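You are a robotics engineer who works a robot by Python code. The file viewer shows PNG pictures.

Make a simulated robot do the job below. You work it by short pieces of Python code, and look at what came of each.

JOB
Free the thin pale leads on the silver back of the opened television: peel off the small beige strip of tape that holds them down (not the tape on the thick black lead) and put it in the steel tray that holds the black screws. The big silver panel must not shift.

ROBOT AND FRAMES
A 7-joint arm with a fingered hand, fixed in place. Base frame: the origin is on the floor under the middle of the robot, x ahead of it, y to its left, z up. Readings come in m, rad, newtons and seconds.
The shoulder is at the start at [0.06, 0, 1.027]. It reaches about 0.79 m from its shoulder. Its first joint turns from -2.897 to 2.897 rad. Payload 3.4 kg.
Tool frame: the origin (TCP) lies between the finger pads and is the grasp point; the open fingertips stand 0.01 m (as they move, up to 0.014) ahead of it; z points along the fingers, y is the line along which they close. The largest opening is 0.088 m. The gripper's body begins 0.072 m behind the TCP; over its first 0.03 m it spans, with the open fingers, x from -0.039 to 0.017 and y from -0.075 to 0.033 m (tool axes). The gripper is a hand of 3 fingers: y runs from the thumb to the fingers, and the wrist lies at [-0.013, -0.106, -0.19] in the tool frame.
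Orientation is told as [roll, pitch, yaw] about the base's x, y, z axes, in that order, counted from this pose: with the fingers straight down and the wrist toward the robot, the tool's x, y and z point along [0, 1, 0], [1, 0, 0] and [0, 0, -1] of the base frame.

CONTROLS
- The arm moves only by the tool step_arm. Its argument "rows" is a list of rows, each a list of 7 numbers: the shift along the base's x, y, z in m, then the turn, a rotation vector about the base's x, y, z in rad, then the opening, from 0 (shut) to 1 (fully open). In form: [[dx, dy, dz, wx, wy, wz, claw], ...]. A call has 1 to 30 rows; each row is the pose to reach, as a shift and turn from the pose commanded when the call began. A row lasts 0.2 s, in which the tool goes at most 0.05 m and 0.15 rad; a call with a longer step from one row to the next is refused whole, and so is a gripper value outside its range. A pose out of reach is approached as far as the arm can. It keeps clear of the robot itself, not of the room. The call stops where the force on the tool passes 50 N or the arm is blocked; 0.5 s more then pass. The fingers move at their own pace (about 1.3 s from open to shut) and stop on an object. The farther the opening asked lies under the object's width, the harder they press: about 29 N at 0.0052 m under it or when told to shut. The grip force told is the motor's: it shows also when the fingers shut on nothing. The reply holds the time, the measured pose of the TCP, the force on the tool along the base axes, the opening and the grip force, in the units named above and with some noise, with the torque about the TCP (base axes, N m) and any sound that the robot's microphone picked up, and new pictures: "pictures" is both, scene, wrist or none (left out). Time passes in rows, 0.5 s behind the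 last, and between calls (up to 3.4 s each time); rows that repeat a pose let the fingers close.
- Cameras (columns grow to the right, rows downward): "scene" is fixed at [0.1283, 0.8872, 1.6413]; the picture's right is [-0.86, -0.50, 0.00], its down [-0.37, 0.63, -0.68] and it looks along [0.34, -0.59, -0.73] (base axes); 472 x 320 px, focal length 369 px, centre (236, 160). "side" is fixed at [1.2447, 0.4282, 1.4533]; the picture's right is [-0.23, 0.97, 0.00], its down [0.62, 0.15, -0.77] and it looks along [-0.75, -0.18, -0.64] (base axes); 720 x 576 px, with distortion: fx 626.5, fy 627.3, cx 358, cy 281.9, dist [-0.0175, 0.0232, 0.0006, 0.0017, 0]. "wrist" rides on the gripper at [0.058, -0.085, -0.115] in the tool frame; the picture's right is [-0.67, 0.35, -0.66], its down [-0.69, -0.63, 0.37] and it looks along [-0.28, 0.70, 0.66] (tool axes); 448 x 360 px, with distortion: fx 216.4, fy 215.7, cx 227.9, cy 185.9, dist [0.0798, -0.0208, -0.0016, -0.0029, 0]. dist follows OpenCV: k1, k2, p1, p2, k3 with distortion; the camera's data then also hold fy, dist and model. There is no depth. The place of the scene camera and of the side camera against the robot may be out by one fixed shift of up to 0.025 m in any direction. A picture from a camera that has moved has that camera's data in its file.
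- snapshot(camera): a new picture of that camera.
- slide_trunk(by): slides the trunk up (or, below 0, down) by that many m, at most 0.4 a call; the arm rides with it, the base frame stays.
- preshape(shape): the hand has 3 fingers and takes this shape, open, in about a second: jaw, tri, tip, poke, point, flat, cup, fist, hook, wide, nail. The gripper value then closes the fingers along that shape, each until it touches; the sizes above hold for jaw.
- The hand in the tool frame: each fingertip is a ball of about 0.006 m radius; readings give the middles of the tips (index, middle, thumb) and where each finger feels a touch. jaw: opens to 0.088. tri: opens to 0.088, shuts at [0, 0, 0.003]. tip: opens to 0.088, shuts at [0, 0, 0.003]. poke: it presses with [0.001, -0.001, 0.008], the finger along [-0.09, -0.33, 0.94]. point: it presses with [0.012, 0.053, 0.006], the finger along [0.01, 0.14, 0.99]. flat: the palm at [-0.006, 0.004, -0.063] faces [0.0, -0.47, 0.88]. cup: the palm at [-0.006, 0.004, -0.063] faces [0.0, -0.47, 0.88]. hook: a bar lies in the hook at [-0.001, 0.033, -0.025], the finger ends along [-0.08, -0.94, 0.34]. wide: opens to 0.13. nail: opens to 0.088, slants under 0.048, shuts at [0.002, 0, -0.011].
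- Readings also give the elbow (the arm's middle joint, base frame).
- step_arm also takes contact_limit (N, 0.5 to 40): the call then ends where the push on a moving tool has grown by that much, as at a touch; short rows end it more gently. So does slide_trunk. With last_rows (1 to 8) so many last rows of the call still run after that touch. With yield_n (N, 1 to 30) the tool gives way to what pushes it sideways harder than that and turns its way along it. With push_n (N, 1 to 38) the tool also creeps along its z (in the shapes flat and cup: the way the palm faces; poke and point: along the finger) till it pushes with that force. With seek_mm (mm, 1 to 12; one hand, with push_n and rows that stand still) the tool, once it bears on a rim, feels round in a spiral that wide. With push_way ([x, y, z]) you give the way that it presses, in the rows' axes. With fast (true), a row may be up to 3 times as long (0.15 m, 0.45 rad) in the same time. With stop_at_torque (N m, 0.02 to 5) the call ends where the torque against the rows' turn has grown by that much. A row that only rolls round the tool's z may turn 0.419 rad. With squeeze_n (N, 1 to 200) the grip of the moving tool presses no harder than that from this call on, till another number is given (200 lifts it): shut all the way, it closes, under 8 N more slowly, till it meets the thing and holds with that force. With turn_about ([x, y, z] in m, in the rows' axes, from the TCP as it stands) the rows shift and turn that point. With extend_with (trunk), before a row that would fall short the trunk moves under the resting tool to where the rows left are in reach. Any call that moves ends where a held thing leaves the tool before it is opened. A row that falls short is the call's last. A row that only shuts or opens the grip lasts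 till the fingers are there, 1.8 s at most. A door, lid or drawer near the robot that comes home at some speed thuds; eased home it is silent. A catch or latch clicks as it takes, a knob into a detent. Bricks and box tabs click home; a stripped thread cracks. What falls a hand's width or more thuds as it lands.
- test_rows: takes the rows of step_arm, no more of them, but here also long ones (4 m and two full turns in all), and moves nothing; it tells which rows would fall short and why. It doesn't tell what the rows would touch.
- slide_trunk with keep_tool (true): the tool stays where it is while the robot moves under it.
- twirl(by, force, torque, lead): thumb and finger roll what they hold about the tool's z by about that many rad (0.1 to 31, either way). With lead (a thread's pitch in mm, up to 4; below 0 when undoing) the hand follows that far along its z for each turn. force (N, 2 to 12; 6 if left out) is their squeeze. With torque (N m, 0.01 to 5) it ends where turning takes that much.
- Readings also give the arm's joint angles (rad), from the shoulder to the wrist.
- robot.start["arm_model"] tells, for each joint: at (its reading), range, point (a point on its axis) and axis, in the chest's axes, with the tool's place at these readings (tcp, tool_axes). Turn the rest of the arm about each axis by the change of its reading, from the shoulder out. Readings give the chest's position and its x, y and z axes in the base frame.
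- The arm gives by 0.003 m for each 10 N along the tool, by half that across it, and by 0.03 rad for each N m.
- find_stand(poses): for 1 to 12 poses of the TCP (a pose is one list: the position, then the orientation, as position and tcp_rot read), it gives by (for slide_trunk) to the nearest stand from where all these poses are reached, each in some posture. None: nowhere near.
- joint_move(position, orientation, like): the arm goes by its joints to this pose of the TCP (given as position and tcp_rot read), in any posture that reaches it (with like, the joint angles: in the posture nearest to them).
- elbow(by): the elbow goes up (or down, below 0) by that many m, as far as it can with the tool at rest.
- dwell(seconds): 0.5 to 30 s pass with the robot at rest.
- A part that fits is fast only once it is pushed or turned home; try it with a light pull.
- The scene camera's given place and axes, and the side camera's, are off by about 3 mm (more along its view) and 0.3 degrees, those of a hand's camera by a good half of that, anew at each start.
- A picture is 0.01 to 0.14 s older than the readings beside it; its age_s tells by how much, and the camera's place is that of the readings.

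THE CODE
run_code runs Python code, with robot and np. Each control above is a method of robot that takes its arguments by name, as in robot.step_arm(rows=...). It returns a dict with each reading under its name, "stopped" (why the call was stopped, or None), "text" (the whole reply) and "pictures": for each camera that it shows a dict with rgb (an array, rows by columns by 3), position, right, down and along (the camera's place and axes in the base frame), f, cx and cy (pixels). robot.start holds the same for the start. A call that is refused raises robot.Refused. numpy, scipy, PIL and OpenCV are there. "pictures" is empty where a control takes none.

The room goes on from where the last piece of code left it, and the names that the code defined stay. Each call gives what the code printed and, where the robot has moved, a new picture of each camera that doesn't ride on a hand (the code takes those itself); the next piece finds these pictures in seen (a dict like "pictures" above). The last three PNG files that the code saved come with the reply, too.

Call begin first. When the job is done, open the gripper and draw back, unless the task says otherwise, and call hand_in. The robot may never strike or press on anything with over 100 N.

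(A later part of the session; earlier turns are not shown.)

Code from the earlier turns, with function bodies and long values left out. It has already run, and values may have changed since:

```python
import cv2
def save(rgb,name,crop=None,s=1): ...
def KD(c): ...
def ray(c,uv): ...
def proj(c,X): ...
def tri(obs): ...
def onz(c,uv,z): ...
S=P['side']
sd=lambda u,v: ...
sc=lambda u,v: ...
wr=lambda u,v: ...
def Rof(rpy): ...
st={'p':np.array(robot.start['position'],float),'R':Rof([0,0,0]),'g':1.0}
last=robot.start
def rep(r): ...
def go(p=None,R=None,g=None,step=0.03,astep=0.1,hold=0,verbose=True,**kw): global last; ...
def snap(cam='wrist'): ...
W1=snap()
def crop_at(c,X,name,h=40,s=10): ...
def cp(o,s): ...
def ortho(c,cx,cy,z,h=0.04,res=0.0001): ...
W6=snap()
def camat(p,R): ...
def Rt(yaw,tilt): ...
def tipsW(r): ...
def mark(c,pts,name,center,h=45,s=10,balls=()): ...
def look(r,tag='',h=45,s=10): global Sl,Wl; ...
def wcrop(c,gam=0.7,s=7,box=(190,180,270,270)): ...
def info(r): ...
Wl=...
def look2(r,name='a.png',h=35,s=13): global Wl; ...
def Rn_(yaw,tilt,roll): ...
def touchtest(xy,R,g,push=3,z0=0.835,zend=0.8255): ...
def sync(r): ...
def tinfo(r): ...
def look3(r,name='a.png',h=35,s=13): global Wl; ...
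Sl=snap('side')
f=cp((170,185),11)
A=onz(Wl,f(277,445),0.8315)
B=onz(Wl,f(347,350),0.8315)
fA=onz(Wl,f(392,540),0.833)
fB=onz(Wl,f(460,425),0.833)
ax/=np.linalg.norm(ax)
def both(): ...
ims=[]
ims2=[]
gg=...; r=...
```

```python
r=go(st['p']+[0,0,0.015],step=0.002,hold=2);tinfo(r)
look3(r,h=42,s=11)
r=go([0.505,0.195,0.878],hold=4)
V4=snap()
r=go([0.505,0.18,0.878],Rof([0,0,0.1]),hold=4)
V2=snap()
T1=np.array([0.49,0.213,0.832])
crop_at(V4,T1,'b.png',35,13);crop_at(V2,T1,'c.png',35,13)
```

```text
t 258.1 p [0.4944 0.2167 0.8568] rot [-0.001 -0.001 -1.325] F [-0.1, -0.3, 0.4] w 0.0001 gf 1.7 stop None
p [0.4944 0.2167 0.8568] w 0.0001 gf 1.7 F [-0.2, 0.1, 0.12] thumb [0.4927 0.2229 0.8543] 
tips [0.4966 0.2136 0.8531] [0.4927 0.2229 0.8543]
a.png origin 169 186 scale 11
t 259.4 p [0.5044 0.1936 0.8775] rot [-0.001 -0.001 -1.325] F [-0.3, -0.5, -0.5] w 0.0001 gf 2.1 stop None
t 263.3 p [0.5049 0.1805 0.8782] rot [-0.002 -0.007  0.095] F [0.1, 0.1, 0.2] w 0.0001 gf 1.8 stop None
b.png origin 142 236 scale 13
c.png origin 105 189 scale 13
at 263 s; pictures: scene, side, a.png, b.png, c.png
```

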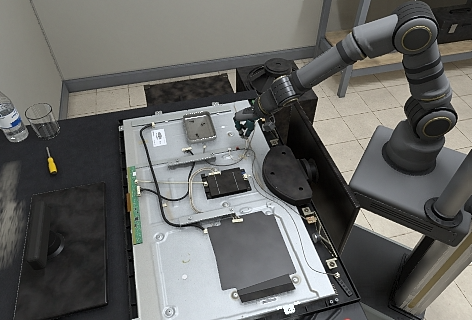

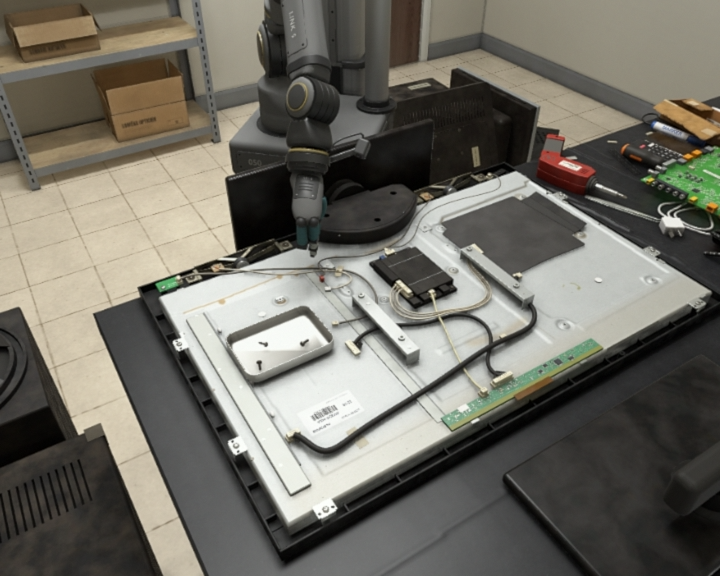

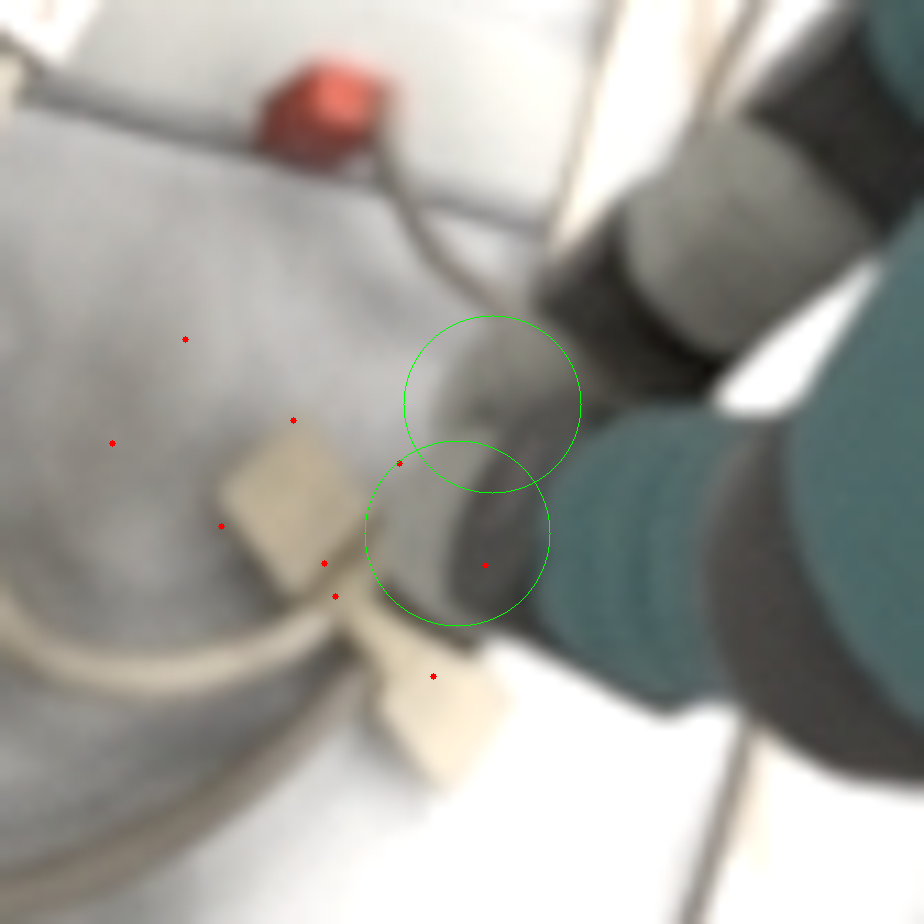

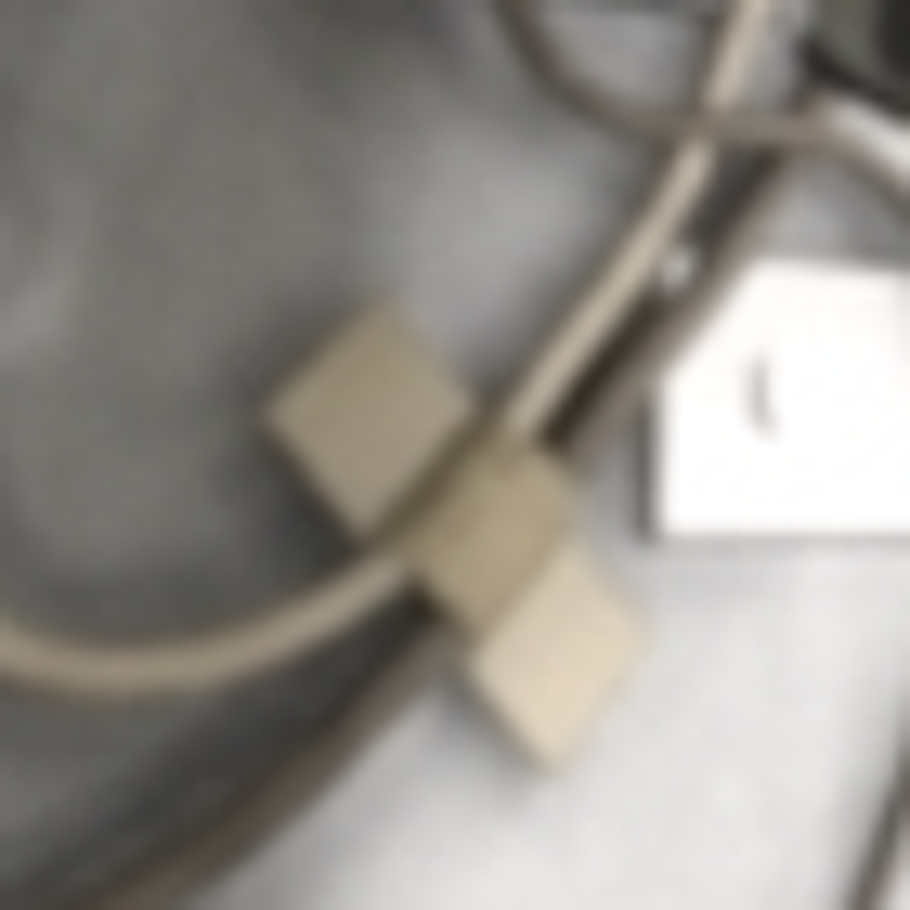

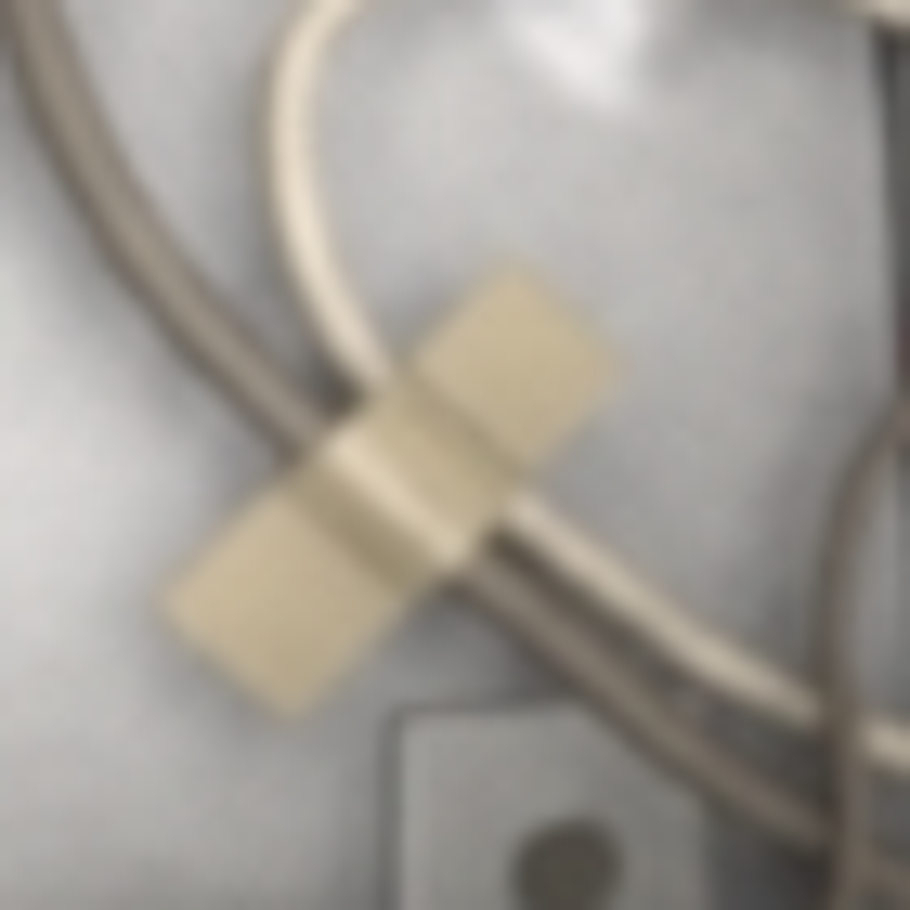

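```python
r=go([0.51,0.18,0.91],Rt(-0.6,0.85),g=0.3)
r=go([0.505,0.175,0.867],hold=3,step=0.015,contact_limit=4)
V3=snap();crop_at(V3,T1,'a.png',36,13)
r=go([0.505,0.19,0.90],verbose=False)
g4=cp((142,236),13);g2=cp((105,189),13)
cor2={'A':[(510,255),(260,410)],'B':[(630,365),(380,295)],'C':[(155,605),(550,778)],'D':[(290,732),(655,635)],'foldA':[(405,365),(362,540)],'foldC':[(285,485),(465,662)]}
X={}
for k,l in cor2.items():
    X[k],e=tri([(c,f(*uv)) for c,f,uv in zip([V2,V4],[g2,g4],l) if uv]);print(k,X[k],e)
far=(X['A']+X['B'])/2;near=(X['C']+X['D'])/2;print(far,near,np.linalg.norm(far-near),np.arctan2(*(far-near)[[1,0]]))
save(ortho(V2,0.487,0.215,0.831,0.05,0.000125),'b.png')
```

```text
t 266.1 p [0.5097 0.1806 0.9114] rot [-0.852  0.003 -0.598] F [0.4, 0.3, 0.7] w 0.024 gf 0.1 stop None
t 268.6 p [0.5047 0.1754 0.8679] rot [-0.852  0.003 -0.596] F [-0.1, -0.3, 0.0] w 0.024 gf 0.0 stop None
a.png origin 96 192 scale 13
A [0.5011 0.2203 0.8312] [0. 0.]
B [0.5011 0.2108 0.8316] [0.0002 0.0002]
C [0.4733 0.2193 0.8309] [0.0003 0.0003]
D [0.4734 0.2093 0.8304] [0.0001 0.0001]
foldA [0.4916 0.2199 0.8314] [0.0003 0.0003]
foldC [0.4821 0.2194 0.8314] [0.0003 0.0003]
[0.5011 0.2155 0.8314] [0.4733 0.2143 0.8307] 0.027784500483859137 0.043695787918902766
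at 269 s; pictures: scene, side, a.png, b.png
```

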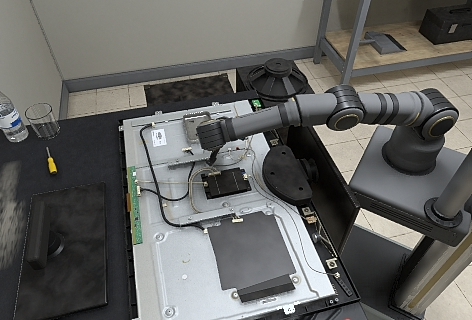

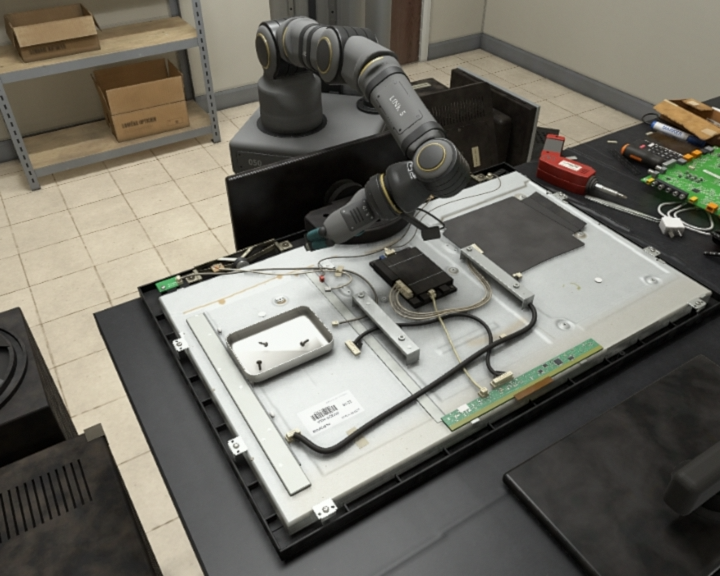

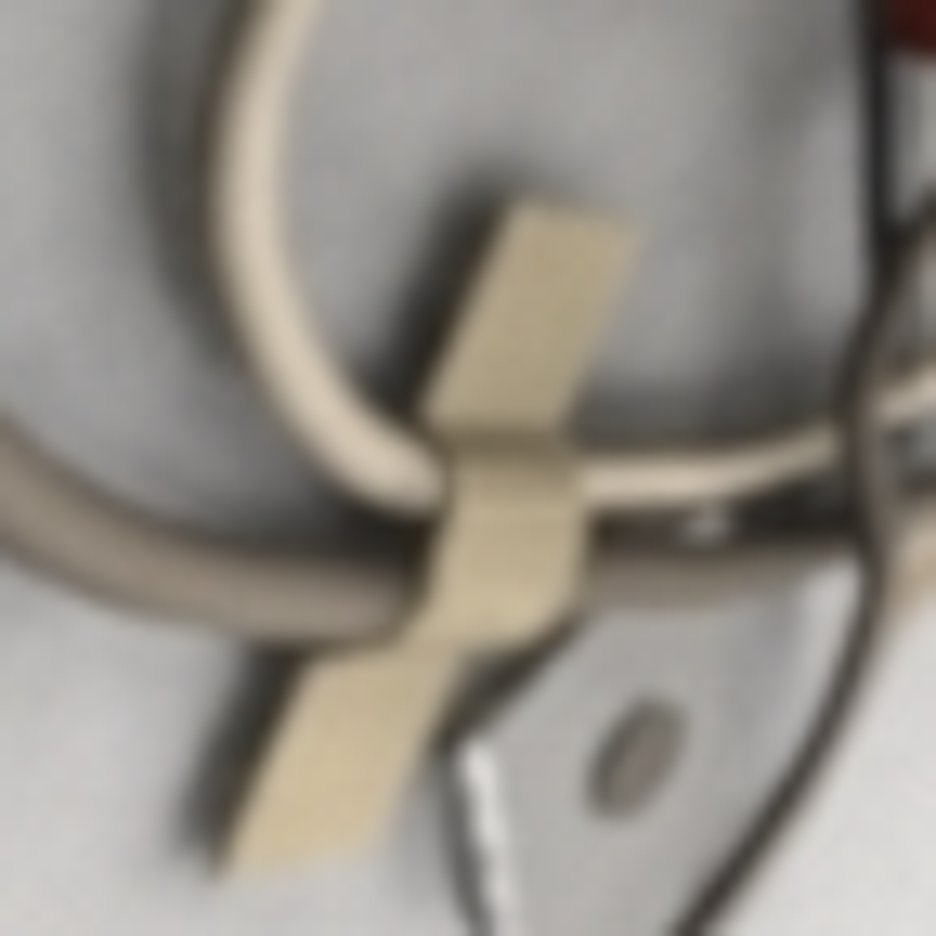

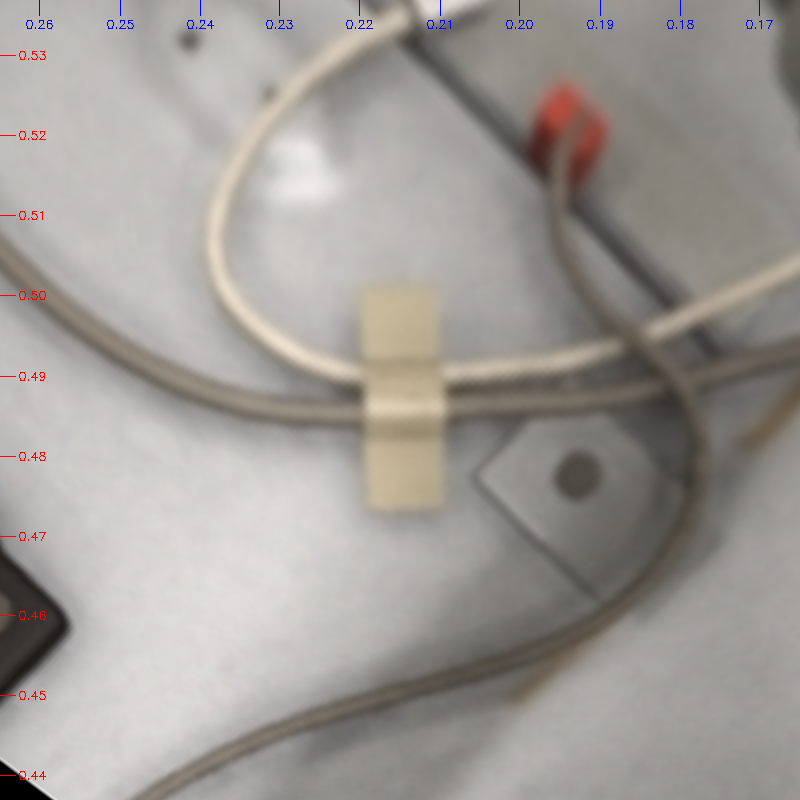

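```python
sync(last)
R=Rn_(0.035,0.012,0.0)
r=go([0.49,0.21,0.895],R)
r=robot.preshape(shape='nail');st['g']=1
g=0.345
r=go(g=g,hold=4);sync(r)
r=go([0.4868,0.2138,0.85],R,step=0.012,hold=2,contact_limit=3)
r=go([0.4868,0.2138,0.834],step=0.004,hold=3,contact_limit=2.5);info(r)
look3(r,h=42,s=11)
```

```text
t 272.2 p [0.4896 0.2077 0.8944] rot [-0.001 -0.012  0.031] F [0.5, 0.2, 0.2] w 0.024 gf 0.0 stop None
t 275.7 p [0.4896 0.2074 0.8942] rot [-0.001 -0.011  0.031] F [-0.9, -0.4, 0.2] w 0.0309 gf 0.0 stop None
t 278.1 p [0.4859 0.2147 0.8509] rot [-0.001 -0.011  0.031] F [0.7, 1.6, -0.2] w 0.0309 gf 0.1 stop None
t 279.9 p [0.4855 0.2144 0.8356] rot [-0.001 -0.011  0.031] F [0.0, 0.0, 0.0] w 0.0309 gf 0.1 stop None
[0.4855, 0.2144, 0.8356] w 0.0309 gf 0.1 [0.0016, 0.0212, -0.0097] [0.0003, -0.0217, -0.0121] touch None F [-0.08, 0.21, 0.02] None
tips [0.5065 0.2167 0.8455] [0.4637 0.214  0.8475]
a.png origin 185 180 scale 11
at 280 s; pictures: scene, side, a.png
```

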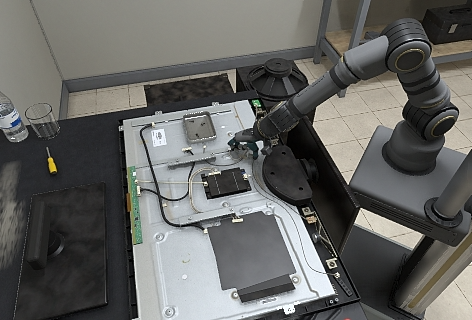

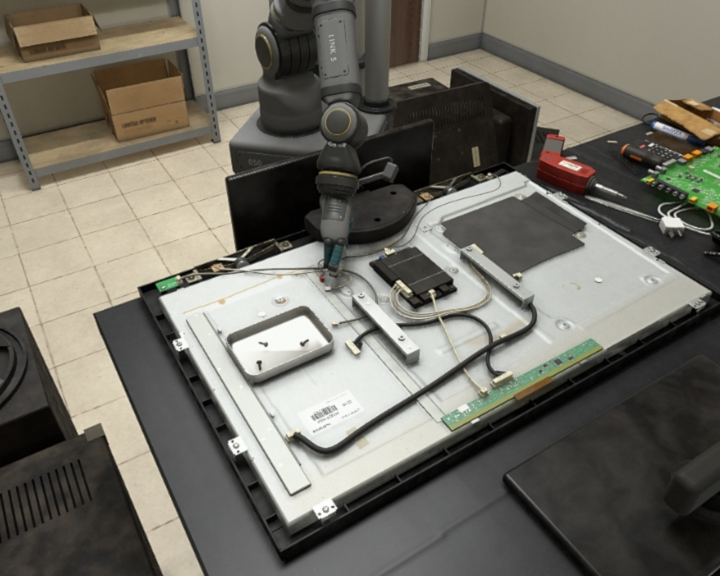

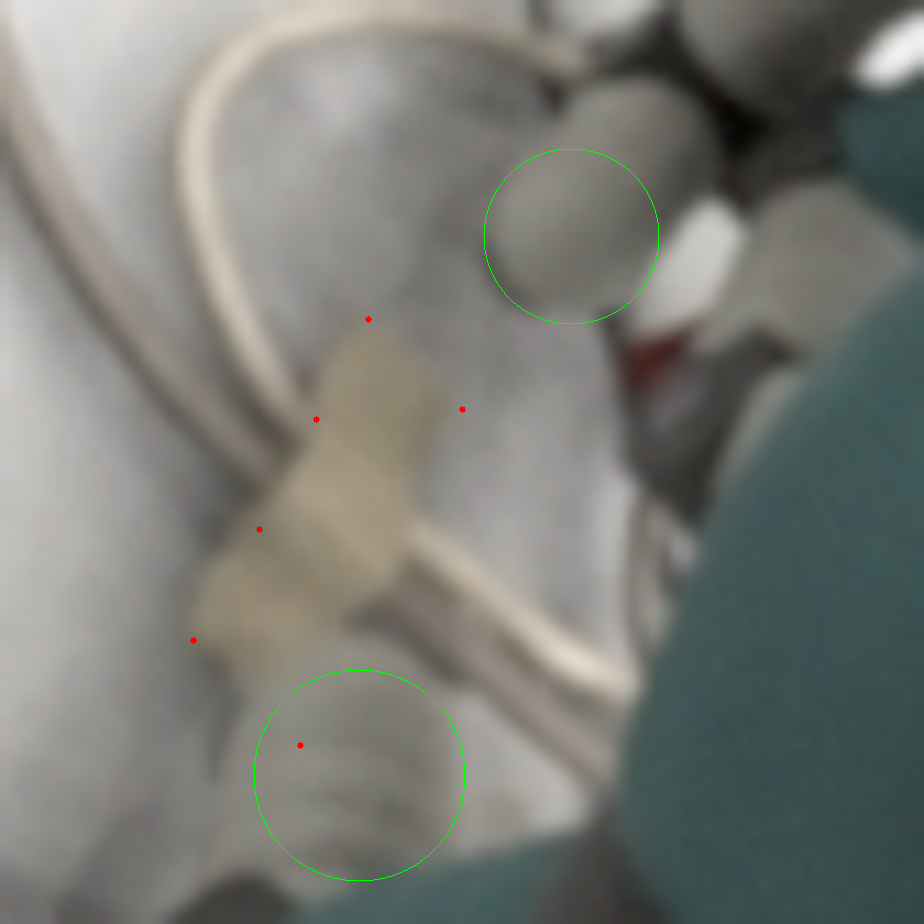

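```python
r=go(st['p']+[0.0017,-0.0004,-0.002],hold=1,verbose=False)
r=go(st['p']+[0,0,-0.013],step=0.0007,contact_limit=2,verbose=False)
r=robot.step_arm(rows=[[0,0,0,0,0,0,g]]*8,push_n=3);tinfo(r);print(r['tcp_rot'])
look3(r,h=42,s=11)
```

```text
p [0.4884 0.2145 0.8248] w 0.0303 gf 0.0 F [-0.18, 0.05, 2.55] thumb [0.4666 0.2141 0.8366] | t0 rel [ 3.8 -2.9  7.9] z 0.8285 
[-0.001, -0.012, 0.033]
tips [0.5083 0.2155 0.8364] [0.4666 0.2141 0.8366]
a.png origin 186 177 scale 11
at 286 s; pictures: scene, side, a.png
```

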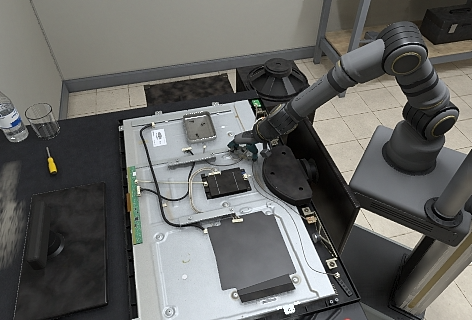

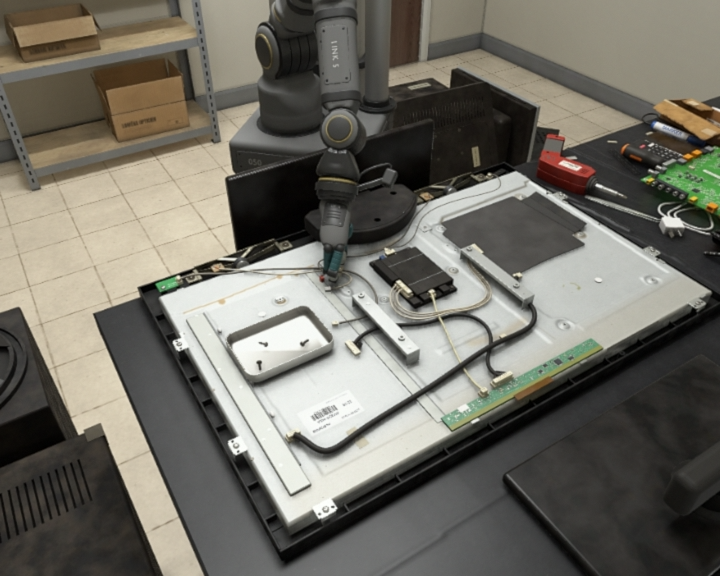

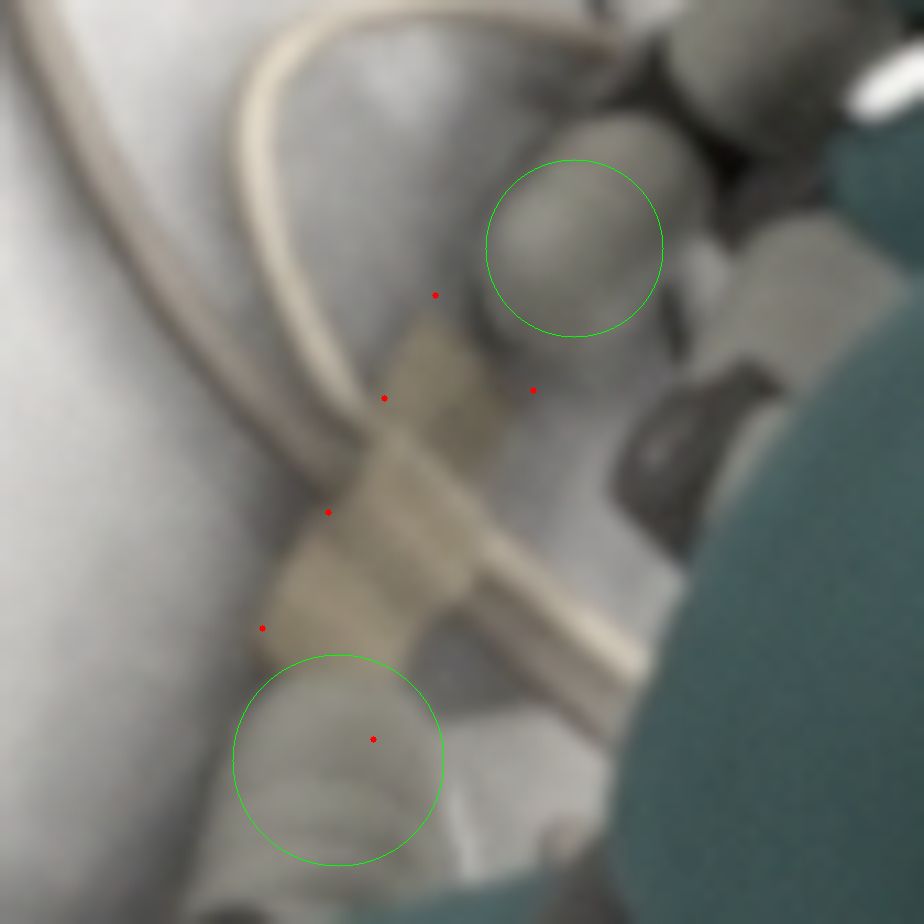

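```python
ims=[]
for gg in (0.275,0.17):
    r=robot.step_arm(rows=[[0,0,0,0,0,0,gg]]*8,push_n=3.5,squeeze_n=2.5);tinfo(r)
    ims.append(wcrop(snap(),s=8))
save(np.hstack(ims),'a.png')
sync(r);st['g']=gg
```

```text
p [0.4884 0.2146 0.8246] w 0.0241 gf 0.3 F [0.37, -0.66, 3.44] thumb [0.4696 0.2151 0.8355] | t0 rel [-0.9 -2.8  5.6] z 0.8304 | t2 rel [-2.4  3.8  6.4] z 0.8291 
p [0.4886 0.2146 0.8249] w 0.0234 gf 3.1 F [-0.04, 0.21, 4.02] thumb [0.4694 0.2173 0.8357] | t0 rel [-0.9 -2.4  5.4] z 0.8309 | t2 rel [-4.6  4.3  6.8] z 0.8289
at 291 s; pictures: scene, side, a.png
```

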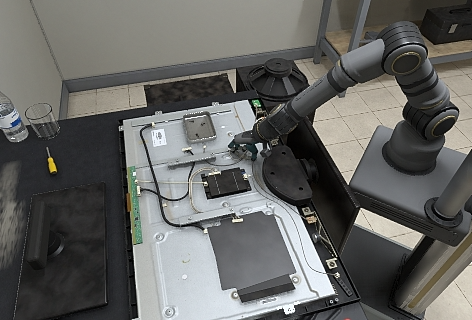

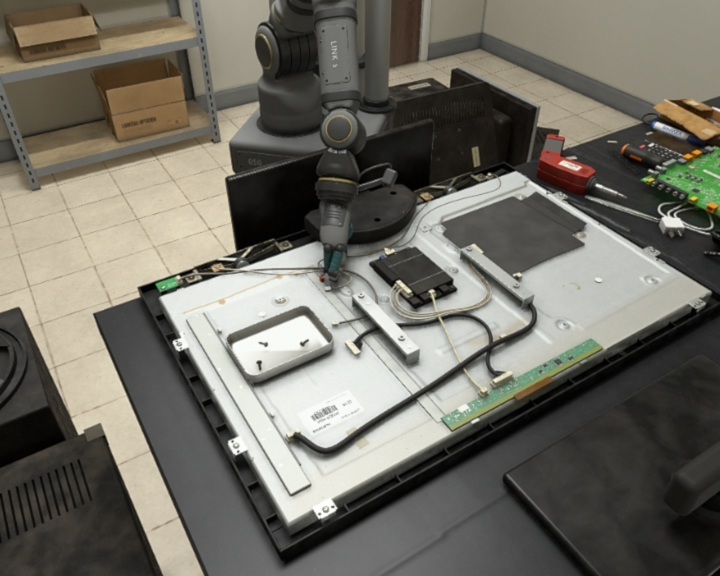

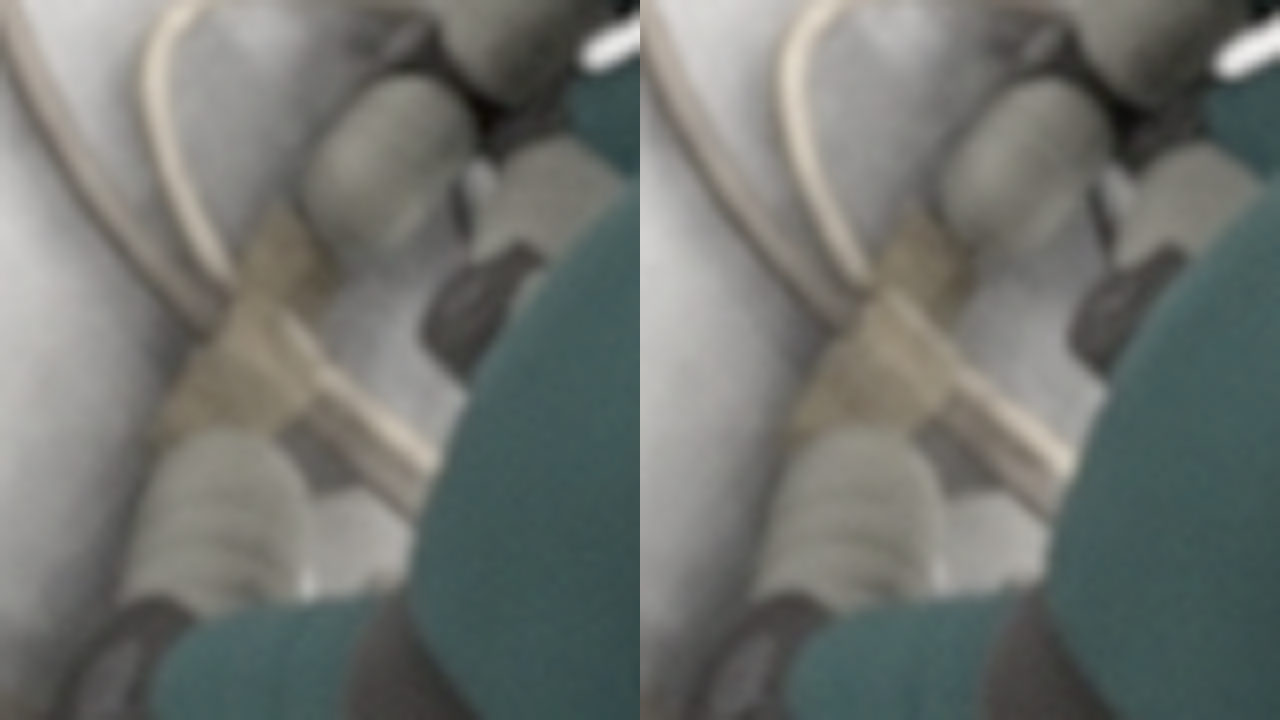

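```python
gg=0.17
r=robot.step_arm(rows=[[0,0,z,0,0,0,gg] for z in (0.001,0.002,0.004,0.006,0.009,0.012,0.012,0.012)]);tinfo(r)
save(wcrop(snap(),s=9),'a.png')
Cl=snap('scene');save(Cl['rgb'],'c.png',(215,125,275,175),15)
sync(r)
```

```text
p [0.4872 0.2152 0.8369] w 0.0231 gf 2.6 F [-0.13, -0.18, 0.13] thumb [0.4696 0.2164 0.8477] | t0 rel [-2.7 -3.7  6.6] z 0.8412 | t2 rel [-4.4  2.9  6.2] z 0.8415
at 292 s; pictures: scene, side, a.png, c.png
```

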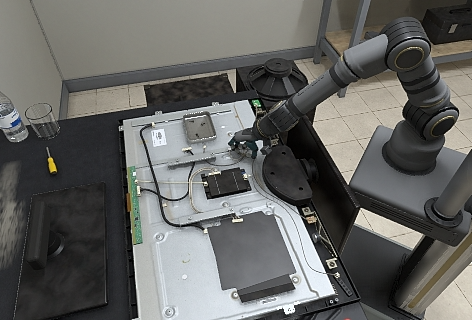

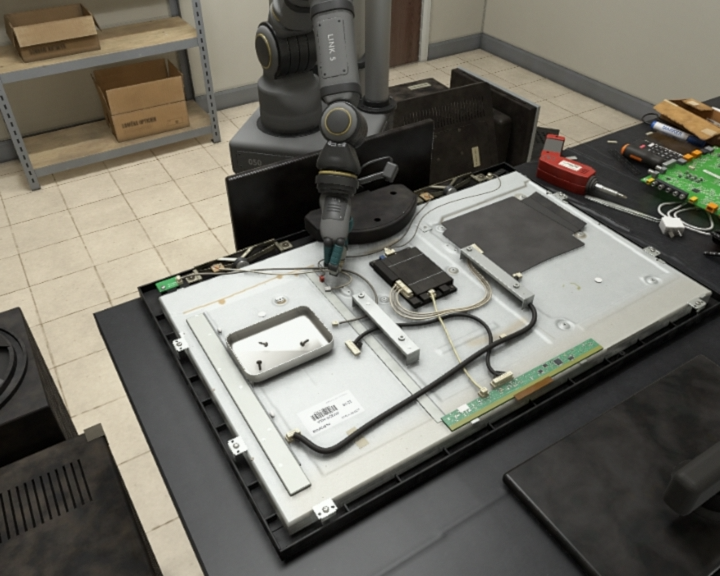

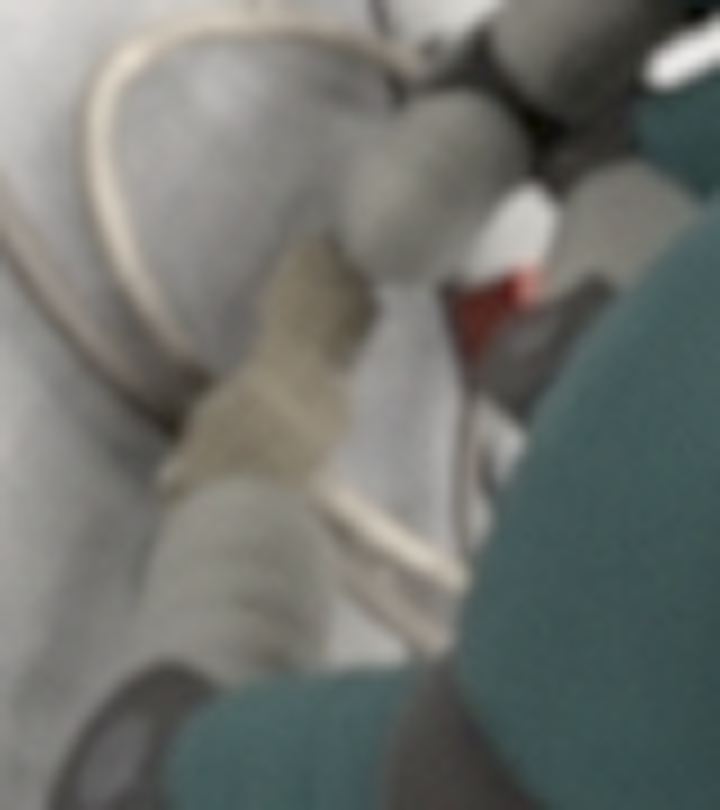

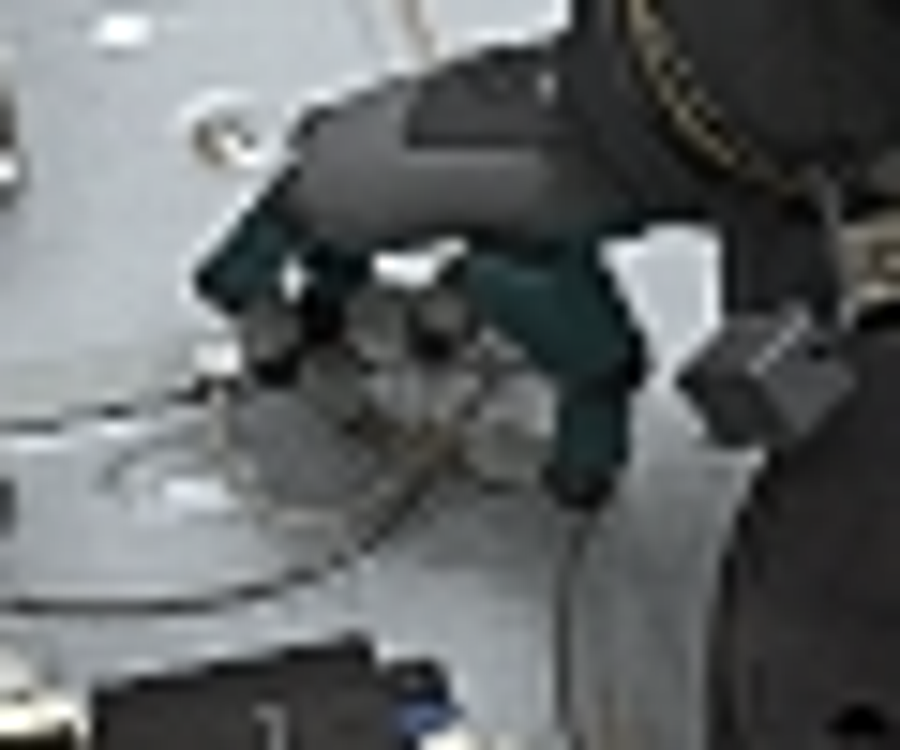

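```python
ff=cp((0,0),2.5)
for k,l in {'s1':[(459,402),(157,240)],'s2':[(527,449),(282,210)],'s3':[(545,411),(225,132)],'rimcorner':[(440,493),(303,376)]}.items():
    print(k,*tri([(c,ff(*uv)) for c,uv in zip([W1,W6],l)]))
Sc=dict(S);Sc['position']=S['position']-np.array([0.0095,0.0043,0.0032])
for z in(0.848,0.852):
    print(z,[onz(Sc,sd(*uv),z)[:2] for uv in[(312,468),(612,343),(731,485),(412,627)]])
save(np.hstack([ortho(Sc,0.675,0.18,0.832,0.09,0.00025),ortho(Sc,0.675,0.18,0.850,0.09,0.00025)]),'a.png')
print(robot.test_rows(rows=[[0,0,0.035,0,0,0,gg],[0.18,-0.035,0.035,0,0,-0.6,gg],[0.18,-0.035,-0.005,0,0,-0.6,gg]])['text'])
```

```text
s1 [0.6589 0.2078 0.834 ] [0.0008 0.0008]
s2 [0.6698 0.1596 0.8359] [0.0001 0.0001]
s3 [0.7026 0.1645 0.8377] [0.0005 0.0005]
rimcorner [0.6038 0.1857 0.8329] [0.0028 0.0028]
0.848 [array([0.6806, 0.1083]), array([0.5953, 0.1891]), array([0.6552, 0.2499]), array([0.7406, 0.1675])]
0.852 [array([0.6843, 0.1104]), array([0.5996, 0.1907]), array([0.659 , 0.2511]), array([0.7439, 0.1692])]
every row is in reach
fingertips at the last pose, as now bent (base frame): [[0.683, 0.171, 0.842], [0.66, 0.175, 0.876], [0.653, 0.191, 0.842]]
at 292 s; pictures: scene, side, a.png
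```

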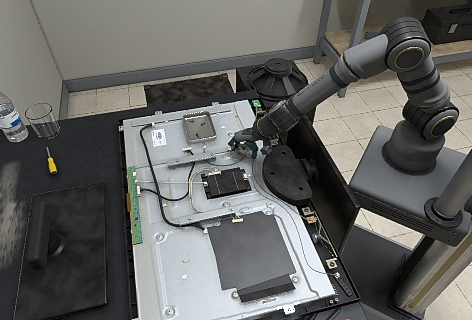

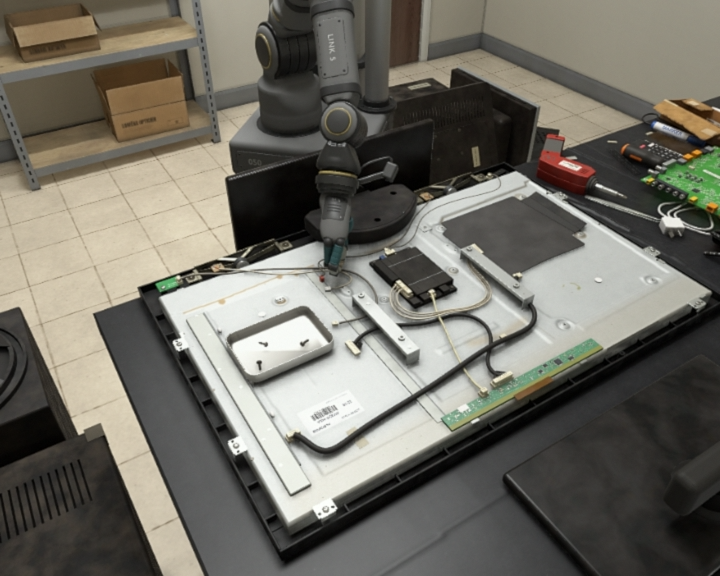

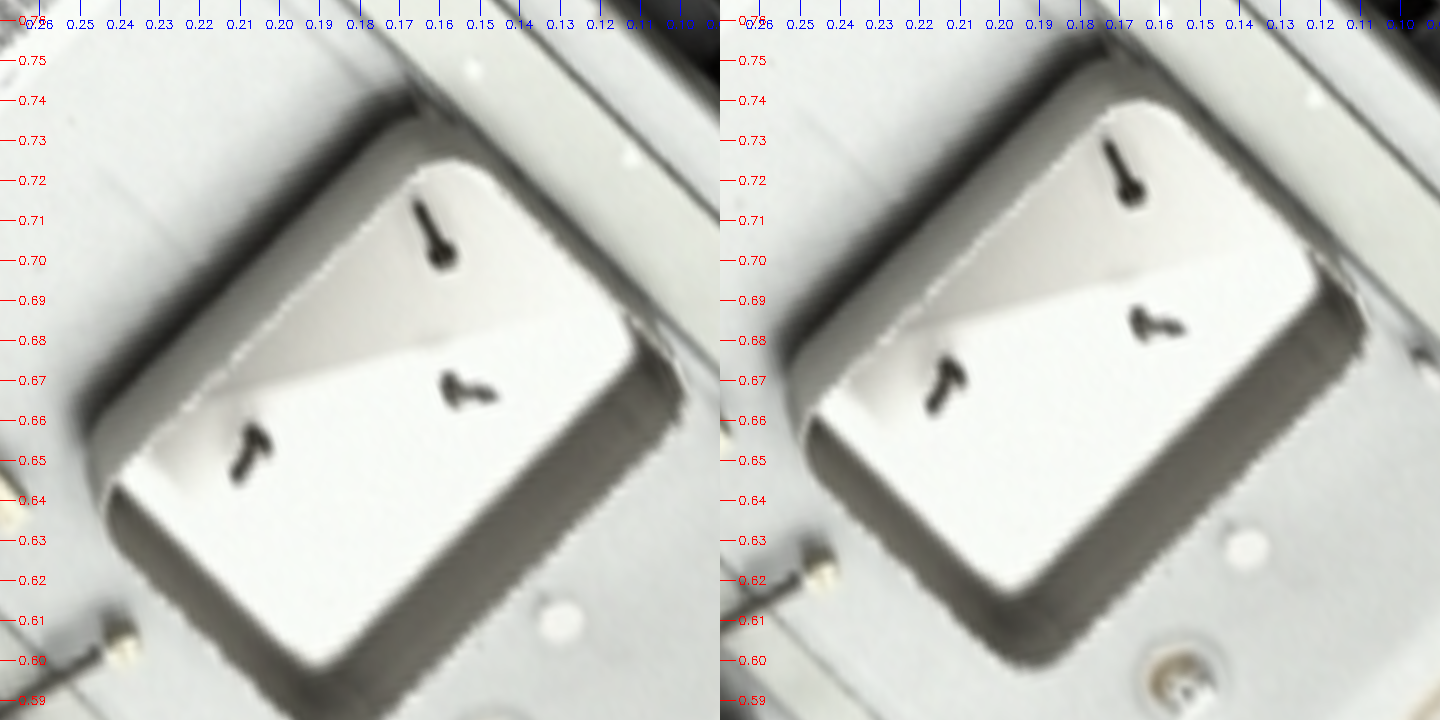

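```python
st['g']=gg
r=go(st['p']+[0,0,0.033],step=0.008);tinfo(r)
r=go([0.665,0.183,0.870],Rn_(-0.25,0.012,0),step=0.014,hold=2);tinfo(r)
Wl=snap();save(Wl['rgb'],'a.png',(110,110,330,330),4.5)
Sl=snap('side');save(Sl['rgb'],'b.png',(215,250,345,390),7)
```

```text
t 293.8 p [0.4882 0.2148 0.8706] rot [-0.002 -0.013  0.033] F [-0.4, 0.3, 0.0] w 0.0231 gf 2.5 stop None
p [0.4882 0.2148 0.8706] w 0.0231 gf 2.5 F None thumb [0.4706 0.216  0.8814] | t0 rel [-3.1 -4.6  5.4] z 0.8761 | t2 rel [-3.4  3.   5.6] z 0.8758 
t 296.7 p [0.6274 0.1887 0.868 ] rot [-0.003 -0.013 -0.195] F [0.2, 0.3, 0.2] w 0.0186 gf 2.6 stop stopped in row 13: the held thing left the tool; the commanded pose is now the measured one
p [0.6274 0.1887 0.868 ] w 0.0186 gf 2.6 F None thumb [0.6125 0.1935 0.8794] stopped in row 13: the held thing left the tool; the commanded pose is now the measured one
at 297 s; pictures: scene, side, a.png, b.png
```

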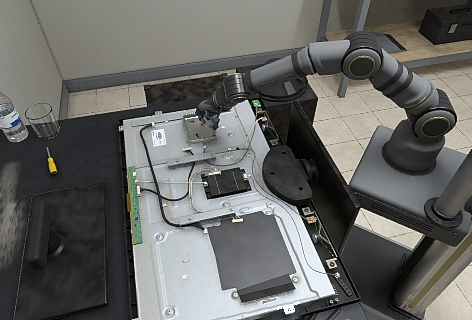

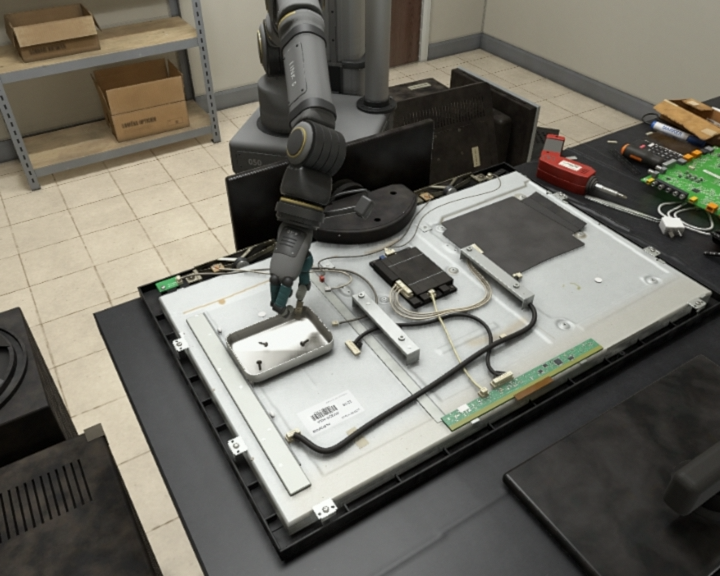

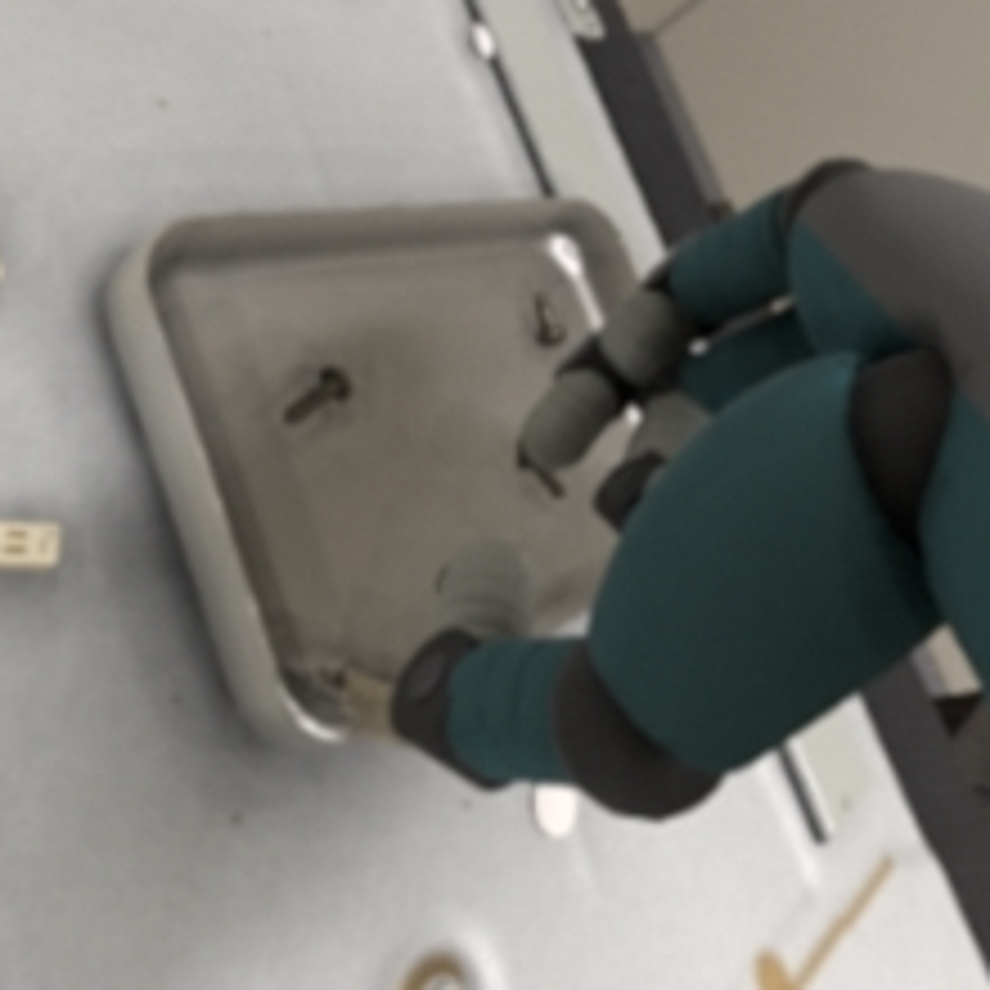

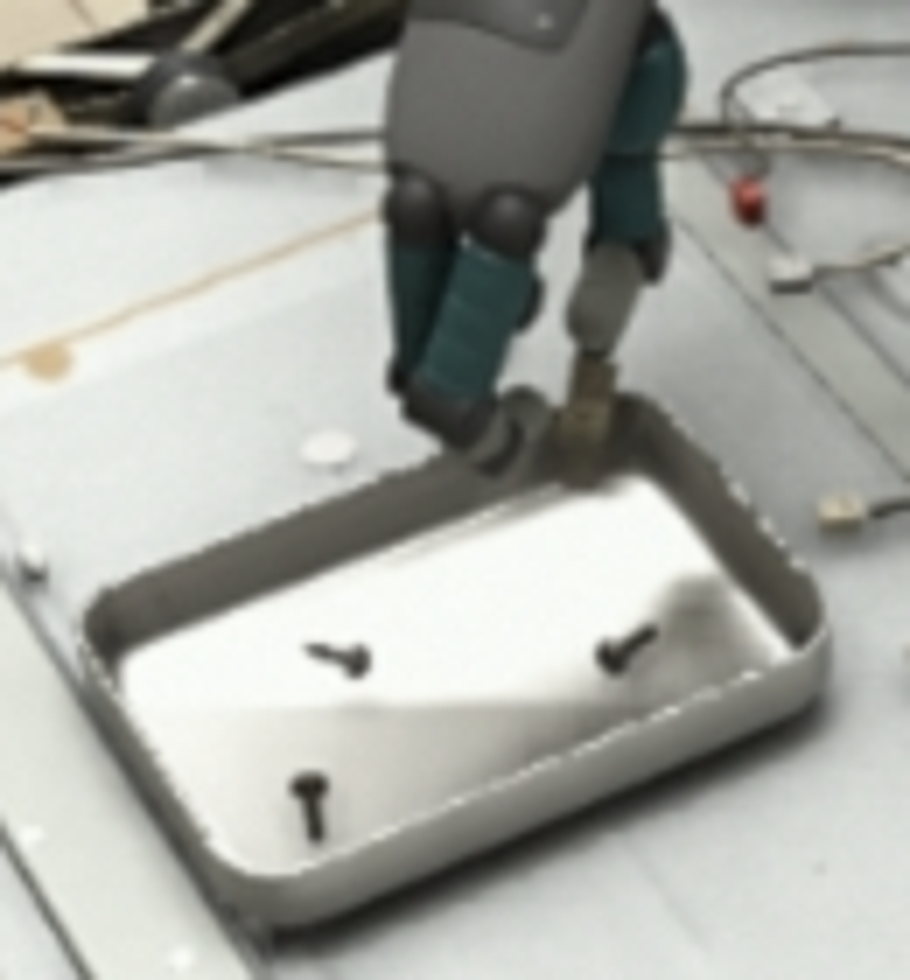

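```python
sync(r)
r=go(st['p']+[0,0,0.02],step=0.01,verbose=False)
r=go([0.625,0.155,0.89],hold=4)
T2=np.array([0.607,0.187,0.842])
U1=snap();crop_at(U1,T2,'a.png',35,13)
r=go([0.60,0.165,0.885],Rof([0,0,-1.0]),hold=4)
U2=snap();crop_at(U2,T2,'b.png',35,13)
r=go([0.56,0.12,0.92],Rof([0,0,-0.3]),hold=3)
Sl=snap('side');save(Sl['rgb'],'c.png',(270,285,330,335),16)
```

```text
t 299.3 p [0.627  0.1532 0.8923] rot [-0.003 -0.013 -0.193] F [0.1, 0.3, 0.0] w 0.0164 gf 0.1 stop None
a.png origin 97 209 scale 13
t 302.0 p [0.603  0.1652 0.8856] rot [ 0.005 -0.006 -0.997] F [0.8, 0.4, -0.3] w 0.0164 gf 0.1 stop None
b.png origin 123 207 scale 13
t 304.2 p [0.5619 0.1202 0.9215] rot [ 0.003  0.001 -0.297] F [-0.5, 0.7, 0.3] w 0.0164 gf 0.0 stop None
at 304 s; pictures: scene, side, a.png, b.png, c.png
```

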